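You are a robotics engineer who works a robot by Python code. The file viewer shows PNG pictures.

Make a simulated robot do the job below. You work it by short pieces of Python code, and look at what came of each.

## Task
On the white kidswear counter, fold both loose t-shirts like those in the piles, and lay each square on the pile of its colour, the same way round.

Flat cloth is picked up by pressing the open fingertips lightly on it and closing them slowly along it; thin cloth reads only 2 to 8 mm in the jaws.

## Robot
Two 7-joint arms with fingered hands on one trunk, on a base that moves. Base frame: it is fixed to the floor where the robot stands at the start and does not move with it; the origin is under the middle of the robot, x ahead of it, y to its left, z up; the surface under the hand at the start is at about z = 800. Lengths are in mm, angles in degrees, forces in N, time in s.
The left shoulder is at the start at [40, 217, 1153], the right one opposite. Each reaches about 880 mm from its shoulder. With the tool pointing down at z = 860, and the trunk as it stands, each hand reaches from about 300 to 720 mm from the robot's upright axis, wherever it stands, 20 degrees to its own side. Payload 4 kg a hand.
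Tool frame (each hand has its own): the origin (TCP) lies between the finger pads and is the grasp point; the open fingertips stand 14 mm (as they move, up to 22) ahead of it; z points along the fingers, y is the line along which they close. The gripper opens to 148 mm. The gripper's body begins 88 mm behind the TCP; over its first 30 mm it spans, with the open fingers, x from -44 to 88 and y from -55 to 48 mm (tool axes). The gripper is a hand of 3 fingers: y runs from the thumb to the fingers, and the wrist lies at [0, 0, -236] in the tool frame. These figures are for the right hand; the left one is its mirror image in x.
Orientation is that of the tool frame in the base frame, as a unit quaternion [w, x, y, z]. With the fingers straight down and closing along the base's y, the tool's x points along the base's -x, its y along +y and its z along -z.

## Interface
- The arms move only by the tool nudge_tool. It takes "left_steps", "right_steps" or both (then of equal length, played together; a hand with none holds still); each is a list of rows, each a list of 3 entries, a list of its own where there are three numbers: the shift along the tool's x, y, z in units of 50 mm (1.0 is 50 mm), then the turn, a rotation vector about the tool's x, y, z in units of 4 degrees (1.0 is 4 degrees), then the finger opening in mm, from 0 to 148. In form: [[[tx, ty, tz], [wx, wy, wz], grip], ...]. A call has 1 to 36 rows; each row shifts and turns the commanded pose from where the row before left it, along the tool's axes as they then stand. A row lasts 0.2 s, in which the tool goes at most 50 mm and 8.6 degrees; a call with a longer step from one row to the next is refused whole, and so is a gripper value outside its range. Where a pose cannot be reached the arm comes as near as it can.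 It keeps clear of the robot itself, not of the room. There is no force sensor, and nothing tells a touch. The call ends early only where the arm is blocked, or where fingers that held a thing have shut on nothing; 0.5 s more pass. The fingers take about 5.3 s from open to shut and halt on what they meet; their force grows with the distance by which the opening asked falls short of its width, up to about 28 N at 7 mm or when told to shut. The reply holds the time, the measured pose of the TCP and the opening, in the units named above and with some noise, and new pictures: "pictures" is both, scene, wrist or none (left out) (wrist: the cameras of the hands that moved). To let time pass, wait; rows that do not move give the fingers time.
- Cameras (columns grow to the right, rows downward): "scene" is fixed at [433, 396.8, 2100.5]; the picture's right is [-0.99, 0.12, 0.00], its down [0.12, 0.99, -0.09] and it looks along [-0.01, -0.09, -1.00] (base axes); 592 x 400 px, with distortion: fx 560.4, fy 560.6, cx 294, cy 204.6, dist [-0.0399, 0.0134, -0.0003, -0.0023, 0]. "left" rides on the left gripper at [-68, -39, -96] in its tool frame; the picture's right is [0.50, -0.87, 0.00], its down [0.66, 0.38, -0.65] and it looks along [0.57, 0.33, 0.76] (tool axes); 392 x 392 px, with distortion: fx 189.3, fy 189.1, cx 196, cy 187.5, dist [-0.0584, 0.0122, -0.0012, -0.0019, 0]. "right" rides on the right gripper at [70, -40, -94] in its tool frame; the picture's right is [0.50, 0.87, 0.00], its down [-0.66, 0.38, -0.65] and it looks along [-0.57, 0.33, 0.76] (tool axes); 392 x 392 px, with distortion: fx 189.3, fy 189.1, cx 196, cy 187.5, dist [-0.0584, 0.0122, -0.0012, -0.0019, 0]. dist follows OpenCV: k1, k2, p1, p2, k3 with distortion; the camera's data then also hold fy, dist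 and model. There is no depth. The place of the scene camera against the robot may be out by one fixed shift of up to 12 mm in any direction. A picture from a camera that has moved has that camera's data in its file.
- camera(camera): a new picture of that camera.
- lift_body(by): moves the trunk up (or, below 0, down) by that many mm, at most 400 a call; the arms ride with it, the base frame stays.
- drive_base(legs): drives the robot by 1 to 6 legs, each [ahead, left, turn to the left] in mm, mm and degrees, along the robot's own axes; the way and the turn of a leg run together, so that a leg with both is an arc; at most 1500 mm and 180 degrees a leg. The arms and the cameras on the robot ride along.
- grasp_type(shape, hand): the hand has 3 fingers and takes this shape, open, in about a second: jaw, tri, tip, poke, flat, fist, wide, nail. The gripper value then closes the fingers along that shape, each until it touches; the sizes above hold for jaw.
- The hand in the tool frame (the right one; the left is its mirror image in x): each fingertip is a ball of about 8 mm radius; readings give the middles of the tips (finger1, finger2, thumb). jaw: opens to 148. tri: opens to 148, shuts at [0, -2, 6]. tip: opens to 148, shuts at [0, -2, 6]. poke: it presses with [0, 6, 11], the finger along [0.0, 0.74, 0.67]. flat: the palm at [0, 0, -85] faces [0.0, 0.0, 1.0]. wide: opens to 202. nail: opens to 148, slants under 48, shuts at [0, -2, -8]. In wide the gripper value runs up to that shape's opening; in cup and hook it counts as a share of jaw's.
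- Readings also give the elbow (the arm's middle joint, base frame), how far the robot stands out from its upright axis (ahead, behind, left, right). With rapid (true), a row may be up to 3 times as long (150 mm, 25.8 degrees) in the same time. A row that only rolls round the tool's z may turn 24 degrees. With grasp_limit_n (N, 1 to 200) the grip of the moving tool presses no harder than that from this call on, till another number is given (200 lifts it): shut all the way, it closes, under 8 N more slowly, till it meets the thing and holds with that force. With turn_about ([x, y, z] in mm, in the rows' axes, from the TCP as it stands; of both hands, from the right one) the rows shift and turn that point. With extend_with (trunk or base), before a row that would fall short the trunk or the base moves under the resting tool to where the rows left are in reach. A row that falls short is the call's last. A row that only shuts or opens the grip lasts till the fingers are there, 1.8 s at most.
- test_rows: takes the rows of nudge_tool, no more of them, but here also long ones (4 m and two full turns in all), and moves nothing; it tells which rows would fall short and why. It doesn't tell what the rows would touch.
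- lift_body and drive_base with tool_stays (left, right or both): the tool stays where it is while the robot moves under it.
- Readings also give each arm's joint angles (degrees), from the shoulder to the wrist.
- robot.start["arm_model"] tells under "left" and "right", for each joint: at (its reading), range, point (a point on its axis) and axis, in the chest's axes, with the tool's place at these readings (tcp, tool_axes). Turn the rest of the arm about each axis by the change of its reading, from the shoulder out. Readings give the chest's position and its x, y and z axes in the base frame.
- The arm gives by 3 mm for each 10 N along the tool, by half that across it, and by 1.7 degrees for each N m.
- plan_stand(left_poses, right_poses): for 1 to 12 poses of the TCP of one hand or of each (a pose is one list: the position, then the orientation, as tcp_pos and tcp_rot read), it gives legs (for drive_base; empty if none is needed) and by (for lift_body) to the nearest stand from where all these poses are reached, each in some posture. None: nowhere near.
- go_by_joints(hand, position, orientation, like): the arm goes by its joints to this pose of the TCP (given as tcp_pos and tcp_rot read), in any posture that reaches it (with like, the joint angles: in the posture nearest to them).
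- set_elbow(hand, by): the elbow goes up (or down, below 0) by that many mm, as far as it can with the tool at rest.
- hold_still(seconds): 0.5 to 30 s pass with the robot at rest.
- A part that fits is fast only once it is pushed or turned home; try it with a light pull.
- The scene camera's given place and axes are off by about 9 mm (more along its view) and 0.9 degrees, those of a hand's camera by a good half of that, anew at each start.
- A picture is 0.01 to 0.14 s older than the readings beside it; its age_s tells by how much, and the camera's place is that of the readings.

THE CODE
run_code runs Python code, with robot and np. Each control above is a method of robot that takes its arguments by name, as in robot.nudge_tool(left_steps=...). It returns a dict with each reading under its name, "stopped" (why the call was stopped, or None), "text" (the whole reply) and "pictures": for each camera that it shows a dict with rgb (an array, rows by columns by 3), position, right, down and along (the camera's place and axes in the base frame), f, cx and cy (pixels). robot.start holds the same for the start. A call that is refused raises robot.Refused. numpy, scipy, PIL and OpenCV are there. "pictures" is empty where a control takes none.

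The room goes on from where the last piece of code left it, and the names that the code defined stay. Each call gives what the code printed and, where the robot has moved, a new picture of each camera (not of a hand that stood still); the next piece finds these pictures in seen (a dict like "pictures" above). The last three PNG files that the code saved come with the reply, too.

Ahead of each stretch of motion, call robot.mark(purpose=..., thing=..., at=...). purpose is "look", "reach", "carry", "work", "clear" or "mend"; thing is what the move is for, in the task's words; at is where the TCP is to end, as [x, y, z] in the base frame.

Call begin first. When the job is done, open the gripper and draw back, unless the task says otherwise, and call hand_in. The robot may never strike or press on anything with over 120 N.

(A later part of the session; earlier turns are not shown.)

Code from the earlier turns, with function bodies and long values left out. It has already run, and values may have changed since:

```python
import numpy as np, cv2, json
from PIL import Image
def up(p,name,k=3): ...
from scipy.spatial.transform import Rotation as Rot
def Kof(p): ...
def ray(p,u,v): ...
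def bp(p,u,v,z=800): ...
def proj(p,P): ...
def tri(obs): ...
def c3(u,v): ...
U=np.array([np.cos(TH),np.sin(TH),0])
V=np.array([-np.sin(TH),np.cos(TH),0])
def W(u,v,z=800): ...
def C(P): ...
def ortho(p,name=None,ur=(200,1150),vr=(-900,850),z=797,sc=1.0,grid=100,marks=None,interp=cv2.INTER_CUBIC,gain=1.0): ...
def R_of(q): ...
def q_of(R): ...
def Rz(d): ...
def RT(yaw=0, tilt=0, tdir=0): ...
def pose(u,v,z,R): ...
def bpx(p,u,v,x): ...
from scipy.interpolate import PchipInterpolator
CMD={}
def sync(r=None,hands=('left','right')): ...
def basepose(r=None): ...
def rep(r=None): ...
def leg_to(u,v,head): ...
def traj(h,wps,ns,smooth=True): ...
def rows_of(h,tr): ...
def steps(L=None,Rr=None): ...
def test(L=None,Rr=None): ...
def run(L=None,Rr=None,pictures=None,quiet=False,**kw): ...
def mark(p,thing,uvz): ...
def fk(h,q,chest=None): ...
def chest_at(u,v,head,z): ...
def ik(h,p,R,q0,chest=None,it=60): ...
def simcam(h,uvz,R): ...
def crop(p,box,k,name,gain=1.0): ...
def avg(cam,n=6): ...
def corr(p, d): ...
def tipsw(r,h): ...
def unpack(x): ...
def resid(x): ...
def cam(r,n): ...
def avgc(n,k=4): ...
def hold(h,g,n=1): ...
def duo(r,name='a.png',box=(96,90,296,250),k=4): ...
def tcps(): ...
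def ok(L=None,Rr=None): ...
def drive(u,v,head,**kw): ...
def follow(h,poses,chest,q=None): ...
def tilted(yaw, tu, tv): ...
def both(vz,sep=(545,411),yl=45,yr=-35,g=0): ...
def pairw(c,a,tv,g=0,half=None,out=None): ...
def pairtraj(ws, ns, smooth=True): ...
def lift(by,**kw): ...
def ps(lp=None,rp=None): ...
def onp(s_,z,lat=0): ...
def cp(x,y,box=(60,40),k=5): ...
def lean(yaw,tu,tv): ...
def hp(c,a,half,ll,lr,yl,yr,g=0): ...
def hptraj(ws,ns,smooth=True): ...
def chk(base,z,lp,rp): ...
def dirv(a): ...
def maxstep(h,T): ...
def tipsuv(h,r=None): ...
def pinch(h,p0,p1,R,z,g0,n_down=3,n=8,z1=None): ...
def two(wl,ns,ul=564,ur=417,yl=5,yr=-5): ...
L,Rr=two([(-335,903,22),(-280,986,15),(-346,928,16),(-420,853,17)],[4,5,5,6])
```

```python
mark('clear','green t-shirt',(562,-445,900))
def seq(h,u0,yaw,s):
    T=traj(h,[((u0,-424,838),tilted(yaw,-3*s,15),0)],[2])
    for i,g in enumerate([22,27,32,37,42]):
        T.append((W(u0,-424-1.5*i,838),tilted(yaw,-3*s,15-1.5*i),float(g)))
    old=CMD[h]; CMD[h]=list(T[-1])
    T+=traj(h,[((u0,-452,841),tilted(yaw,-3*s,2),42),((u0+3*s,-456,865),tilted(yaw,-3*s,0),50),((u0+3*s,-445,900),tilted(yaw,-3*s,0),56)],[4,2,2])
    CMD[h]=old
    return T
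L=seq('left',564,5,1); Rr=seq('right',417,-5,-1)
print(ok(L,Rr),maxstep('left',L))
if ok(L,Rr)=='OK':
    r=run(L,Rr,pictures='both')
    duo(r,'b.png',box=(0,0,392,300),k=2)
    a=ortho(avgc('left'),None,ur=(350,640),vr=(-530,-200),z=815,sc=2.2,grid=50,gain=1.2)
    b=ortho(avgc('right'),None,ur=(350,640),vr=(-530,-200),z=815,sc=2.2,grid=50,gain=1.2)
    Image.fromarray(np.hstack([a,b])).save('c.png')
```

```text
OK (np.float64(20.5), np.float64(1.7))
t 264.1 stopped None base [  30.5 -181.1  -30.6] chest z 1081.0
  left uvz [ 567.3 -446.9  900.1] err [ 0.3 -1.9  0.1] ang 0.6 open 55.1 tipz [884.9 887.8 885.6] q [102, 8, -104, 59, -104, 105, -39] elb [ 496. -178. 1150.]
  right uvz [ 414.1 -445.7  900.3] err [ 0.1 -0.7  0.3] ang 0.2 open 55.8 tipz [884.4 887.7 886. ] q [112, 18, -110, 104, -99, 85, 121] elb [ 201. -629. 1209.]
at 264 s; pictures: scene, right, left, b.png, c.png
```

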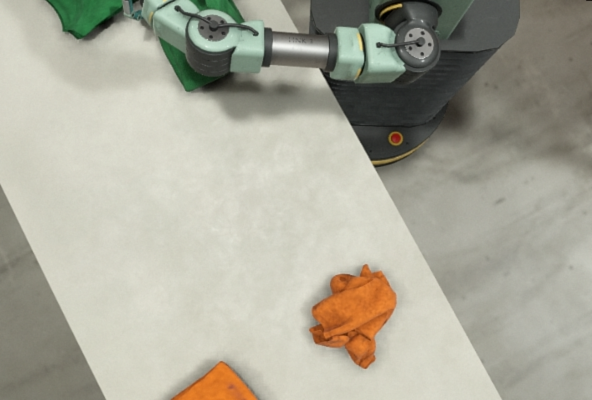

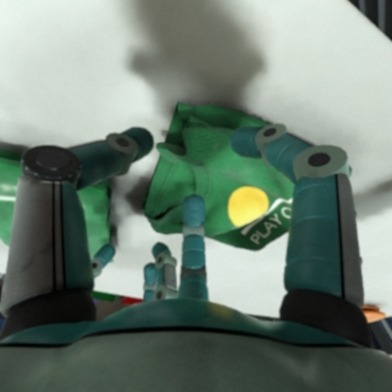

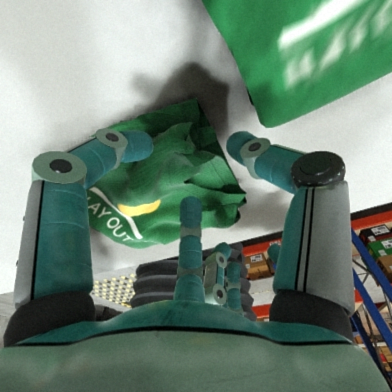

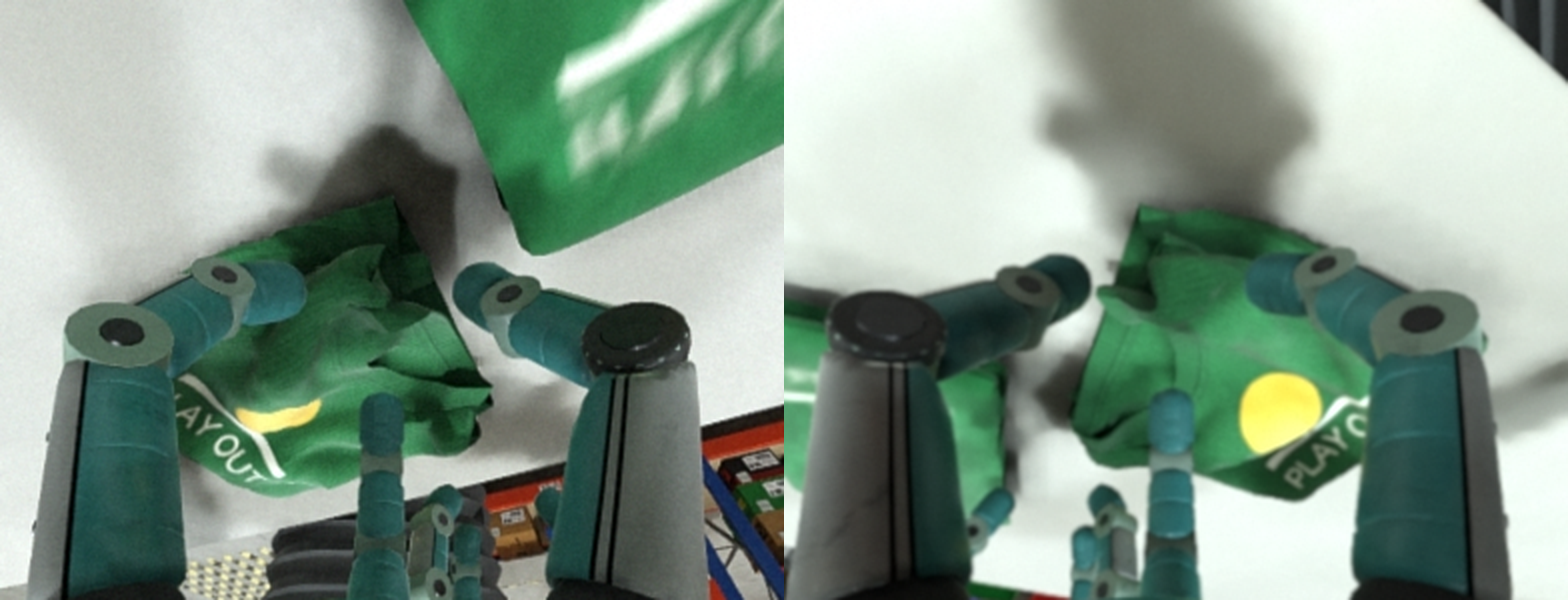

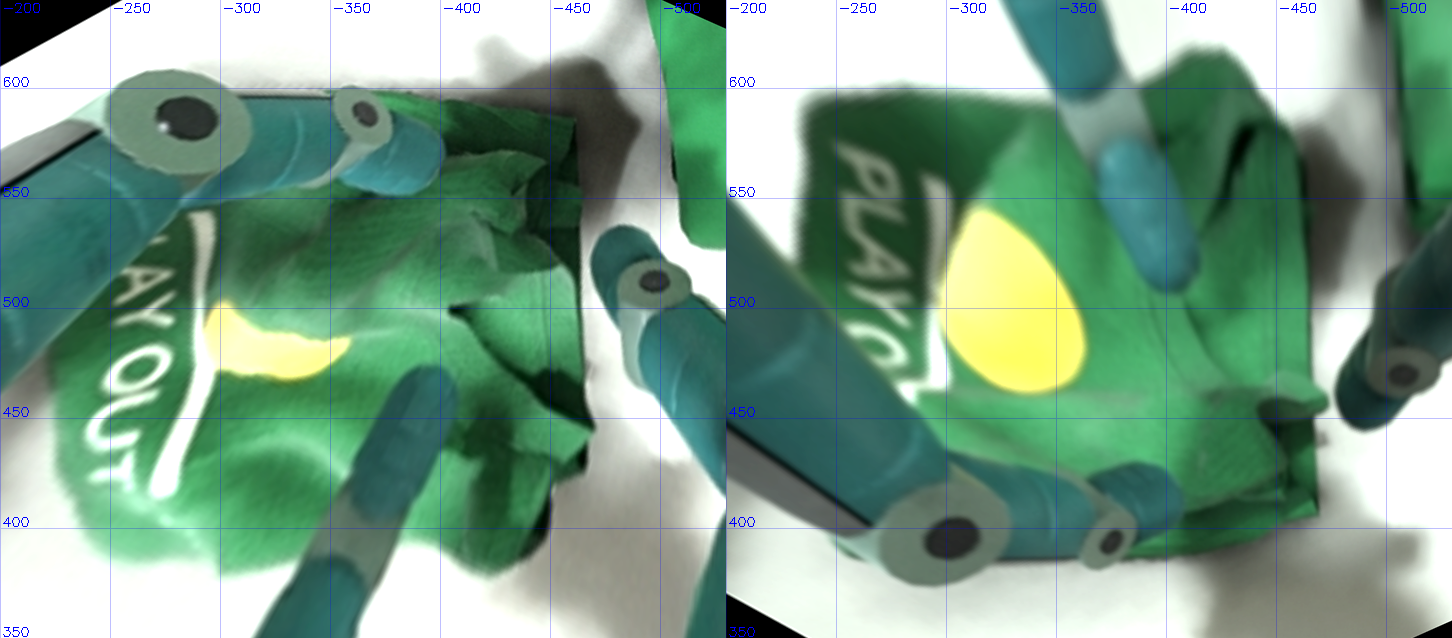

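```python
pl=avgc('left',8); pr=avgc('right',8)
crop(pl,(80,80,270,260),6,'a.png',1.7); crop(pr,(120,85,310,265),6,'b.png',1.5)
GL,GR=pl,pr
```

```text
at 264 s; pictures: a.png, b.png
```

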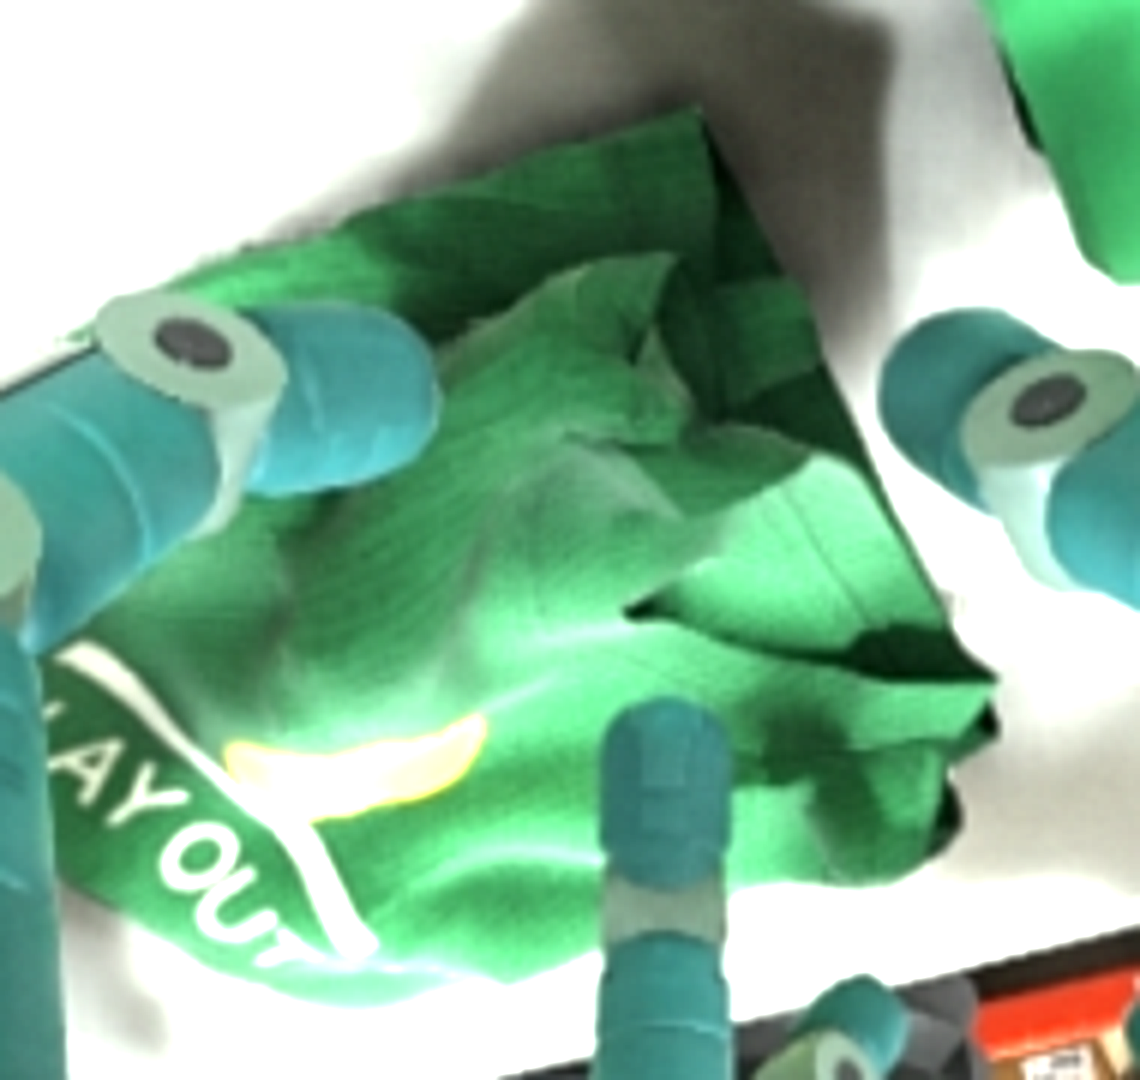

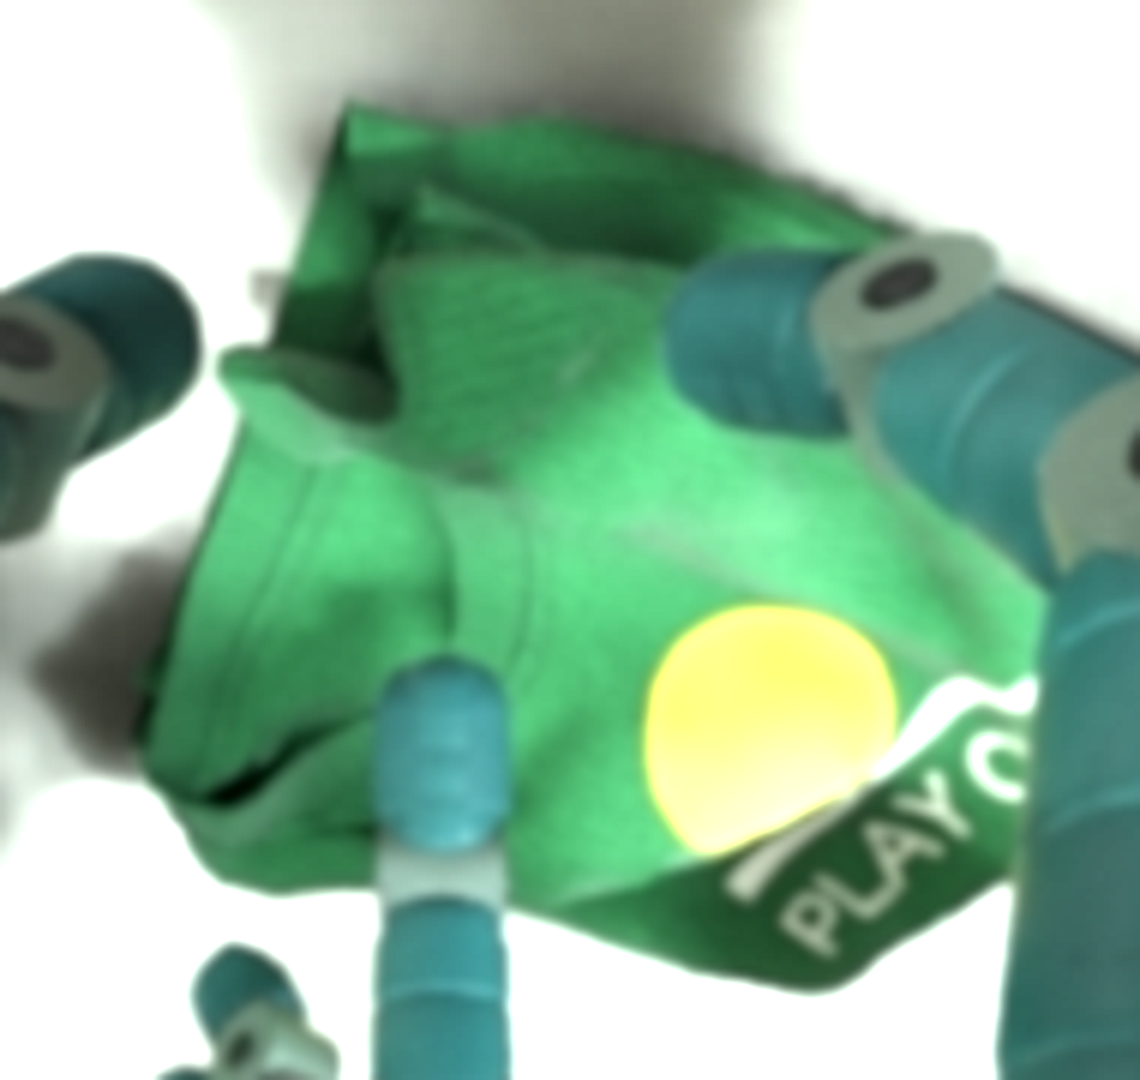

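```python
mark('reach','folded green t-shirt',(565,-438,817))
RL=RT(-15,12,135); RR=RT(15,12,45)
L=traj('left',[((565,-438,858),RL,64)],[5]); Rr=traj('right',[((422,-443,858),RR,64)],[5])
L2=L+[(W(565,-438,817),RL,64.)]; R2=Rr+[(W(422,-443,817),RR,64.)]
print(ok(L2,R2),maxstep('left',L))
if ok(L2,R2)=='OK':
    r=run(L,Rr,pictures='wrist')
    def landing(h,dz): return [t for t in tipsuv(h)]
    a=ortho(avgc('left'),None,ur=(490,640),vr=(-530,-370),z=804,sc=4,grid=20,marks=tipsuv('left'),gain=1.6)
    b=ortho(avgc('right'),None,ur=(350,500),vr=(-530,-370),z=804,sc=4,grid=20,marks=tipsuv('right'),gain=1.6)
    Image.fromarray(np.hstack([a,b])).save('c.png')
    duo(r,'b.png',box=(46,40,346,280),k=3)
```

```text
OK (np.float64(8.5), np.float64(4.4))
t 265.6 stopped None base [  30.5 -181.2  -30.6] chest z 1081.0
  left uvz [ 565.4 -440.4  858.2] err [ 0.4 -2.4  0.2] ang 0.3 open 62.8 tipz [840.9 852.  840.8] q [98, 0, -111, 43, -101, 113, -72] elb [ 475. -222. 1121.]
  right uvz [ 422.5 -443.6  858.2] err [ 0.5 -0.6  0.2] ang 0.5 open 63.4 tipz [839.9 851.8 839. ] q [105, 24, -108, 107, -102, 73, 104] elb [ 186. -662. 1162.]
at 266 s; pictures: scene, right, left, c.png, b.png
```

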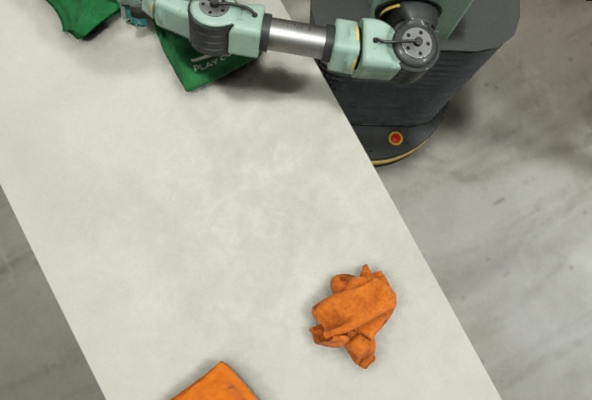

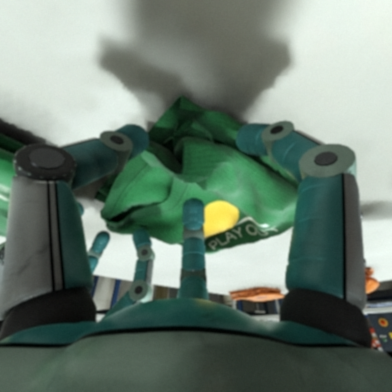

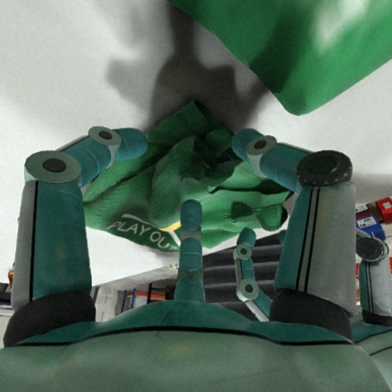

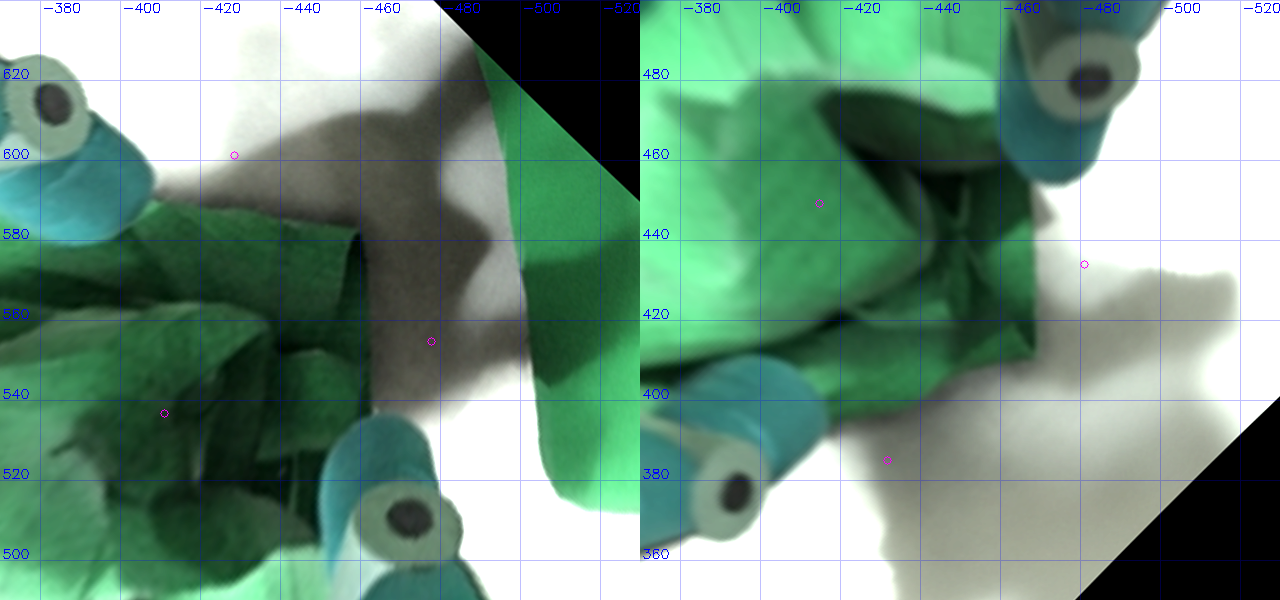

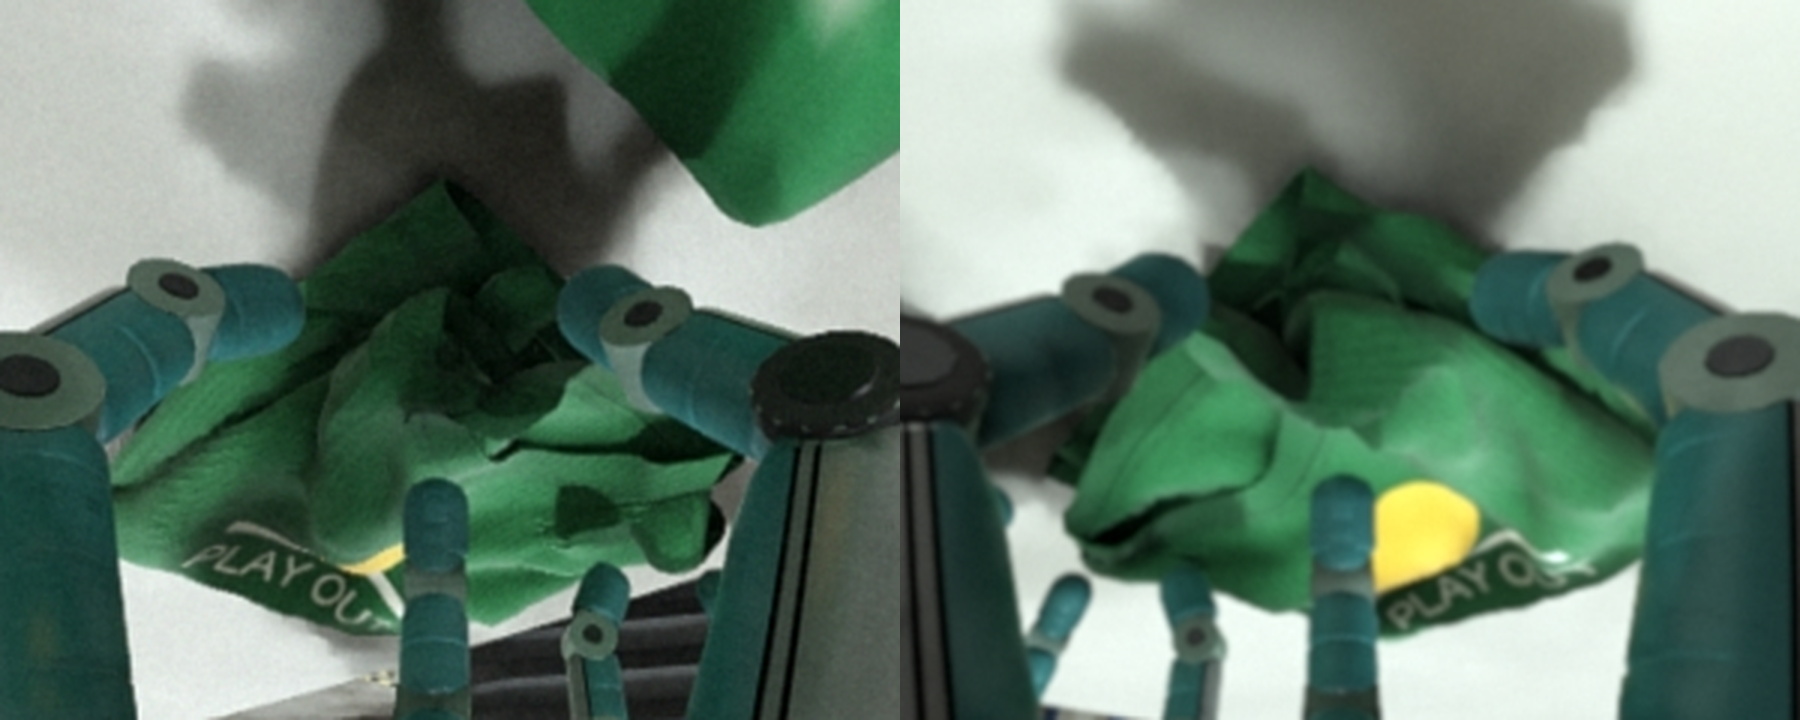

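```python
L=pinch('left',(563,-434),(561,-429),RL,816,64,n_down=4,n=11,z1=813); Rr=pinch('right',(422,-442),(424,-436),RR,815.5,64,n_down=4,n=11,z1=813)
L+=[L[-1]]*2; Rr+=[Rr[-1]]*2
print(ok(L,Rr))
r=run(L,Rr,pictures='wrist'); duo(r,'a.png',box=(46,40,346,280),k=3)
mark('carry','folded green t-shirt',(561,-425,855))
L=traj('left',[((561,-425,855),RL,0)],[4]); Rr=traj('right',[((424,-432,855),RR,0)],[4])
r=run(L,Rr,pictures='wrist')
duo(r,'b.png',box=(46,40,346,280),k=3)
```

```text
OK
STOPPED stopped in row 5 (right hand): the held thing left the tool; the commanded pose is now the measured one 
 time_s: 268.2
left_tcp_pos: [684.6, -199.4, 817.4]
left_tcp_rot: [-0.094, -0.055, 0.993, 0.049]
left_opening: 37.1
left_shape: jaw
left_fingertips: [[-21.2, 11.6, 5.0], [19.6, 10.9, 3.8], [-0.6, -25.6, 4.9]]
left_joint angles: [94.1, 1.0, -110.9, 44.3, -101.9, 108.8, -69.4]
left_elbow: [527.0, -28.0, 1097.0]
right_tcp_pos: [554.7, -257.2, 820.2]
right_tcp_rot: [0.072, -0.314, 0.944, 0.078]
right_opening: 61.4
right_shape: jaw
right_fingertips: [[33.6, 18.9, 5.3], [-34.4, 19.7, 6.7], [0.0, -41.1, 7.0]]
right_joint angles: [100.9, 22.9, -110.3, 107.2, -106.2, 70.2, 107.3]
right_elbow: [422.0, -545.0, 1137.0]
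left joints allow a turn about the tool's z of: [100.0, -250.0]
right joints allow a turn about the tool's z of: [70.0, -280.0]
trunk travel left (down, up): [-252.0, 254.0]
robot x, y, heading: [94.5, -157.5, -9.2]
stands out: [710.0, 280.0, 280.0, 400.0]
chest position: [100.5, -157.8, 1081.0]
chest axes: [[0.9876, -0.1569, -0.0047], [0.1569, 0.9876, 0.0005], [0.0046, -0.0012, 1.0]]
stopped in row 5 (right hand): the held thing left the tool; the commanded pose is now the measured one
t 268.2 stopped stopped in row 5 (right hand): the held thing left the tool; the commanded pose is now the measured one base [  30.5 -181.1  -30.6] chest z 1081.0
  left uvz [ 564.6 -435.4  817.4] err [ 3.6 -6.4  4.4] ang 0.2 open 37.1 tipz [801.9 810.4 801.7] q [94, 1, -111, 44, -102, 109, -69] elb [ 480. -218. 1097.]
  right uvz [ 422.6 -441.9  820.2] err [-1.4 -5.9  7.2] ang 0.5 open 61.4 tipz [802.7 814.  801.2] q [101, 23, -110, 107, -106, 70, 107] elb [ 194. -661. 1137.]
t 269.8 stopped None base [  30.5 -181.2  -30.6] chest z 1081.0
  left uvz [ 563.5 -431.6  858. ] err [ 2.5 -6.6  3. ] ang 0.2 open 24.1 tipz [849.9 850.6 847.7] q [98, 2, -111, 47, -101, 112, -70] elb [ 483. -210. 1125.]
  right uvz [ 422.6 -438.5  860.2] err [-1.4 -6.5  5.2] ang 0.5 open 17.9 tipz [848.5 852.  847.4] q [105, 23, -108, 108, -102, 74, 105] elb [ 188. -660. 1161.]
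at 270 s; pictures: scene, right, left, a.png, b.png
```

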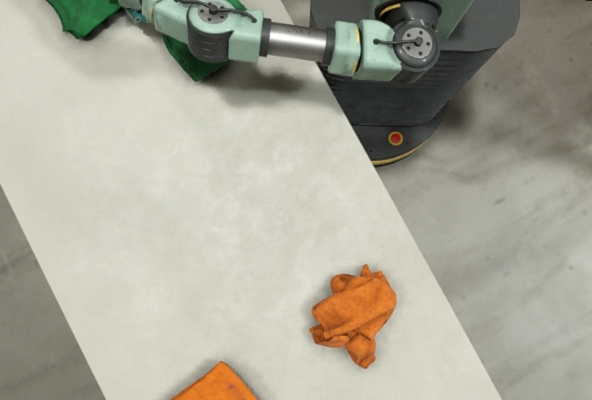

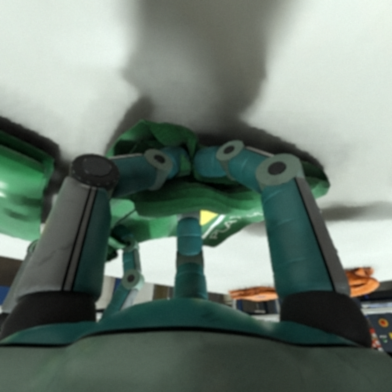

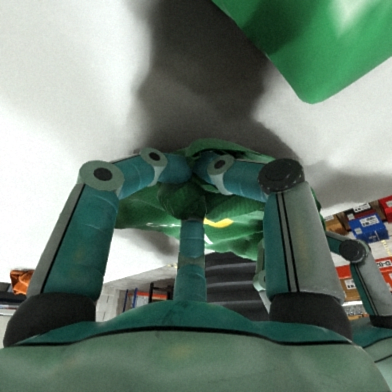

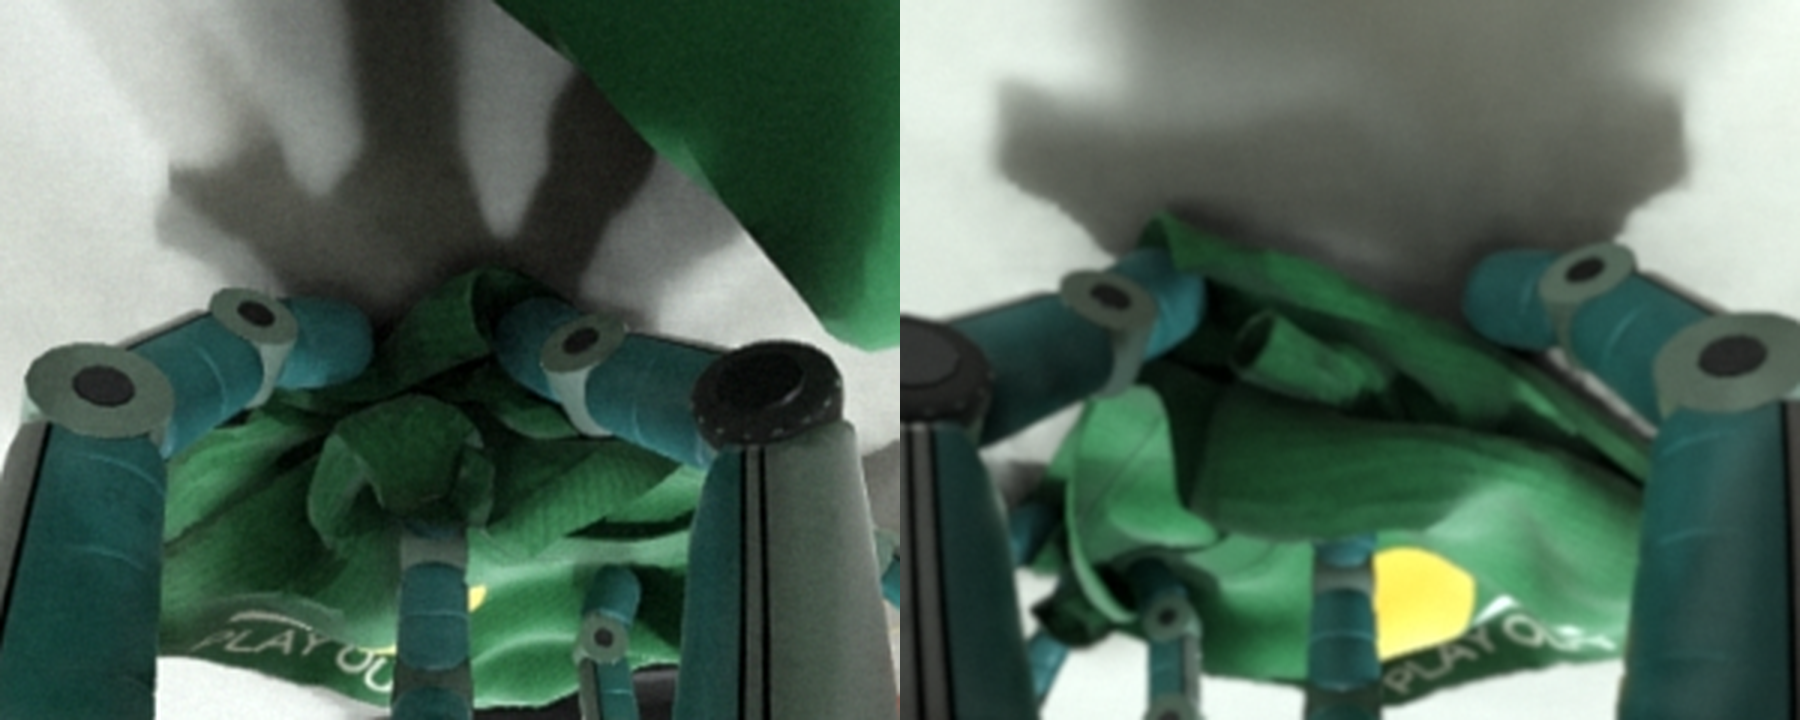

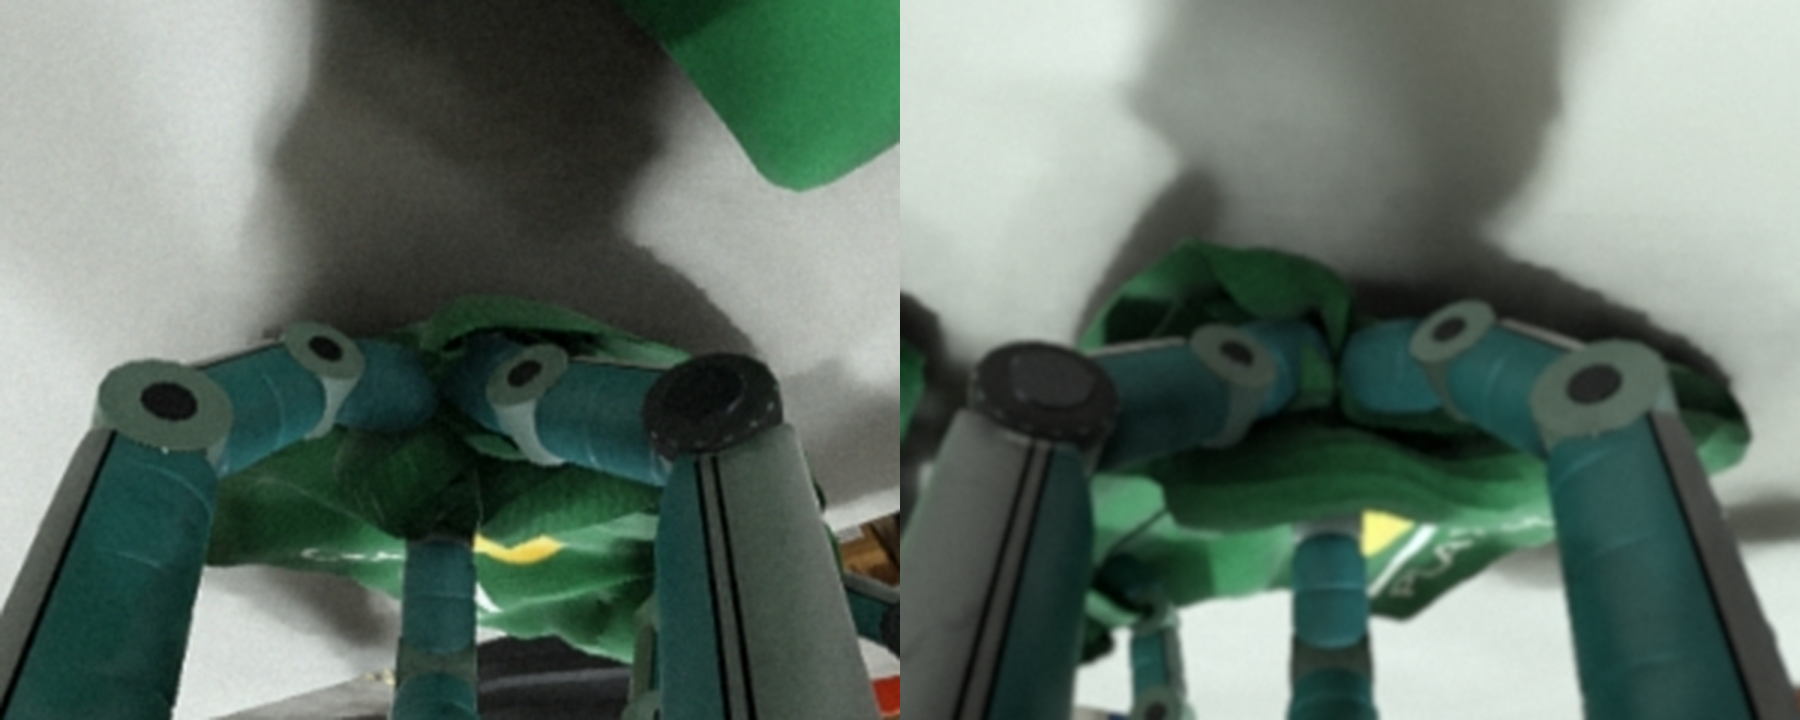

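```python
sync()
_run0=run
class Halt(Exception): pass
def run(L=None,Rr=None,pictures=None,quiet=False,**kw):
    r=_run0(L,Rr,pictures=pictures,quiet=quiet,**kw)
    if r['stopped']:
        sync(); raise Halt(r['stopped'])
    return r
pl=avgc('left',8); pr=avgc('right',8)
def gam(p,box,k,name,g=0.6):
    im=Image.fromarray(p['rgb'].astype(np.uint8)).crop(box); im=im.resize((im.width*k,im.height*k),Image.BICUBIC)
    Image.fromarray((255*(np.array(im)/255.)**g).astype(np.uint8)).save(name)
gam(pl,(90,100,350,280),5,'a.png'); gam(pr,(80,95,340,275),5,'b.png')
ortho(avgc('scene'),'c.png',ur=(330,680),vr=(-500,-150),z=815,sc=2.5,grid=50,marks=tcps(),gain=1.3)
```

```text
at 270 s; pictures: a.png, b.png, c.png
```

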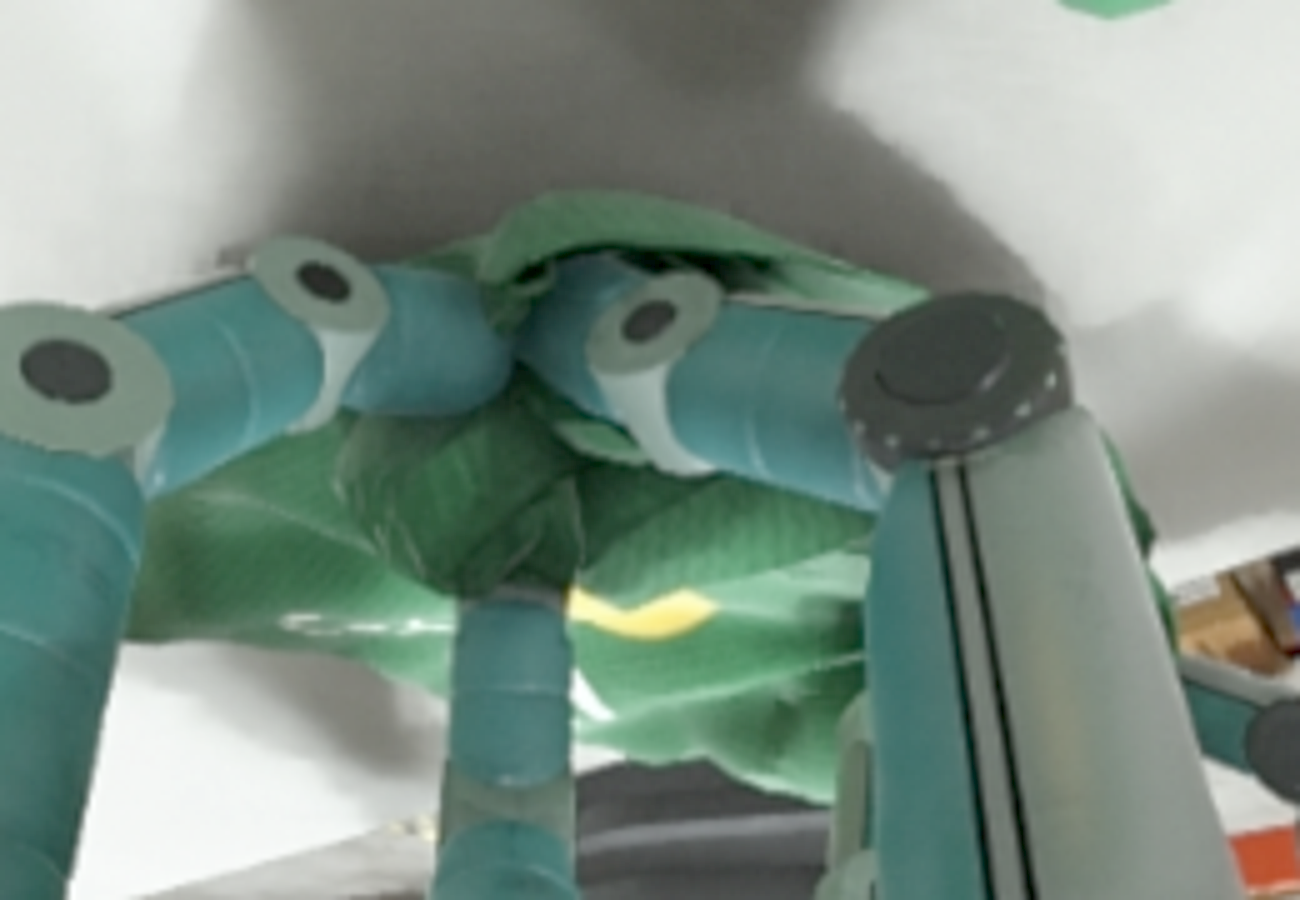

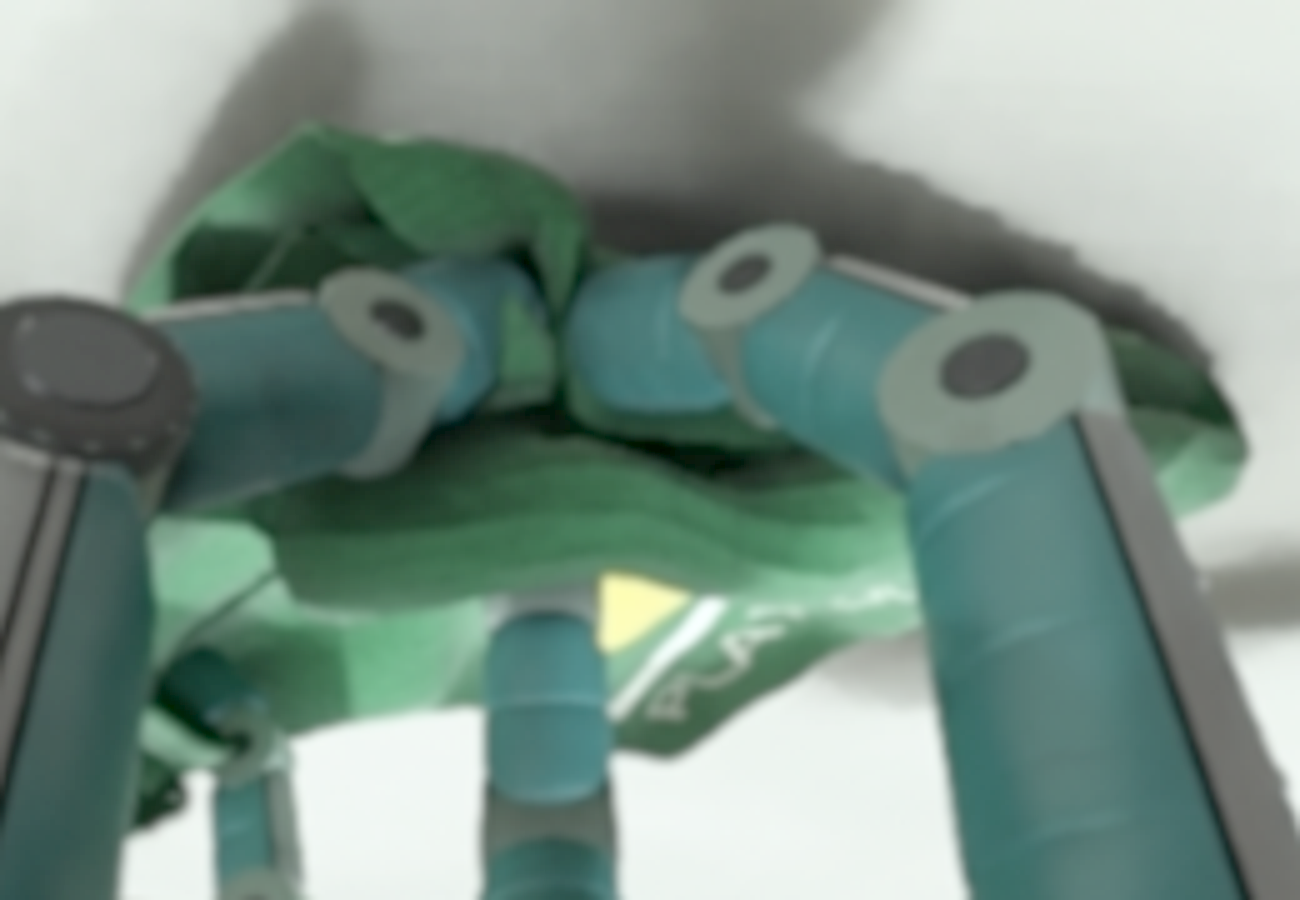

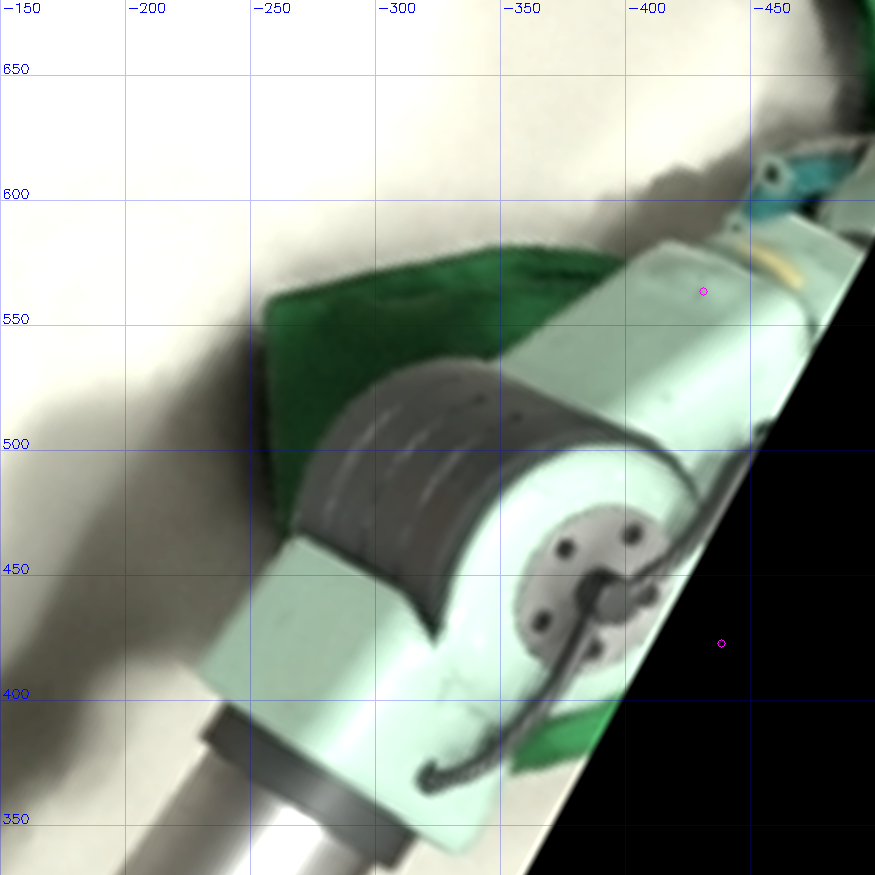

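```python
class Pair:
    def __init__(s):
        s.l=C(CMD['left'][0]); s.r=C(CMD['right'][0]); s.Rl=CMD['left'][1].copy(); s.Rr=CMD['right'][1].copy()
        d=s.l-s.r; s.a0=np.degrees(np.arctan2(d[1],d[0])); s.half0=np.hypot(d[0],d[1])/2; s.dz=d[2]/2
        s.cur=np.array(list((s.l+s.r)/2)+[s.a0,0.,s.half0,0.,0.])
    def pose(s,x):
        # x: u,v,z, azimuth of (left-right), pitch about pair axis (+ = fingers lean toward azimuth a-90), half, extra yaw l, extra yaw r
        c=np.array(x[:3]); a=x[3]; d=np.array([np.cos(np.radians(a)),np.sin(np.radians(a)),0])
        ax=d[0]*U+d[1]*V
        Rp=Rot.from_rotvec(-ax*np.radians(x[4])).as_matrix()
        o=d*x[5]+np.array([0,0,s.dz])
        return (W(*(c+o)),Rp@Rz(a-s.a0+x[6])@s.Rl),(W(*(c-o)),Rp@Rz(a-s.a0+x[7])@s.Rr)
    def traj(s,ws,ns,g=0,smooth=True):
        X=[s.cur]
        for w in ws:
            w=list(w)+list(X[-1][len(w):]); X.append(np.array(w,float))
        X=np.array(X); T=np.concatenate([[0],np.cumsum(ns)]); t=np.arange(1,T[-1]+1)
        Y=PchipInterpolator(T,X,axis=0)(t) if smooth and len(X)>2 else np.stack([np.interp(t,T,X[:,i]) for i in range(X.shape[1])],1)
        L=[];Rr=[]
        for y in Y:
            l,r_=s.pose(y); L.append((l[0],l[1],float(g))); Rr.append((r_[0],r_[1],float(g)))
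        s.nxt=Y[-1]; return L,Rr
    def go(s,L,Rr,**kw):
        r=run(L,Rr,**kw); s.cur=s.nxt; return r
    def rebase(s):
        l=C(CMD['left'][0]); r_=C(CMD['right'][0]); d=l-r_; a=np.degrees(np.arctan2(d[1],d[0])); a+=360*np.round((s.cur[3]-a)/360)
        s.cur=np.array(list((l+r_)/2)+[a]+list(s.cur[4:]))
PP=Pair(); print(PP.cur)
l,r_=PP.pose([493,-400,900,PP.a0,10,70,0,0]); print('z axis',C(l[1][:,2]),C(PP.Rl[:,2]))
L,Rr=PP.traj([(493,-395,925,2.8,4),(493,-370,1020,2.8,8)],[5,6])
print(ok(L,Rr),maxstep('left',L))
```

```text
[ 493.05427505 -435.04809431  859.1           2.83885956    0.
   70.51661152    0.            0.        ]
z axis [-0.14102438 -0.0221549  -0.9897582 ] [-0.149548    0.14973367 -0.97735113]
OK (np.float64(17.2), np.float64(0.9))
at 270 s; pictures: scene
```

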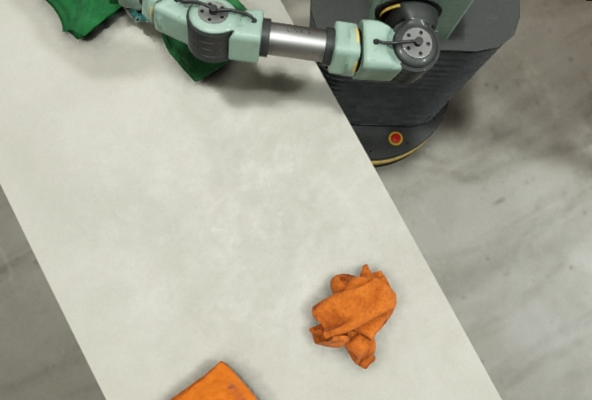

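```python
mark('carry','folded green t-shirt',(714,-509,850))
r=PP.go(L,Rr,pictures='both')
pl=avgc('left',6); pr=avgc('right',6)
gam(pl,(60,40,350,320),4,'a.png'); gam(pr,(50,40,340,320),4,'b.png')
```

```text
t 273.0 stopped None base [  30.5 -181.1  -30.6] chest z 1080.9
  left uvz [ 563.5 -365.7 1019.3] err [0.1 0.8 0.4] ang 0.3 open 18.9 tipz [1008.7 1010.4 1009.1] q [116, 18, -106, 67, -97, 117, -68] elb [ 500. -103. 1228.]
  right uvz [ 423.1 -371.9 1020.6] err [ 0.5  1.5 -0.5] ang 0.1 open 17.6 tipz [1008.6 1011.8 1009.4] q [123, 12, -100, 102, -93, 91, 103] elb [ 197. -583. 1277.]
at 275 s; pictures: scene, right, left, a.png, b.png
```

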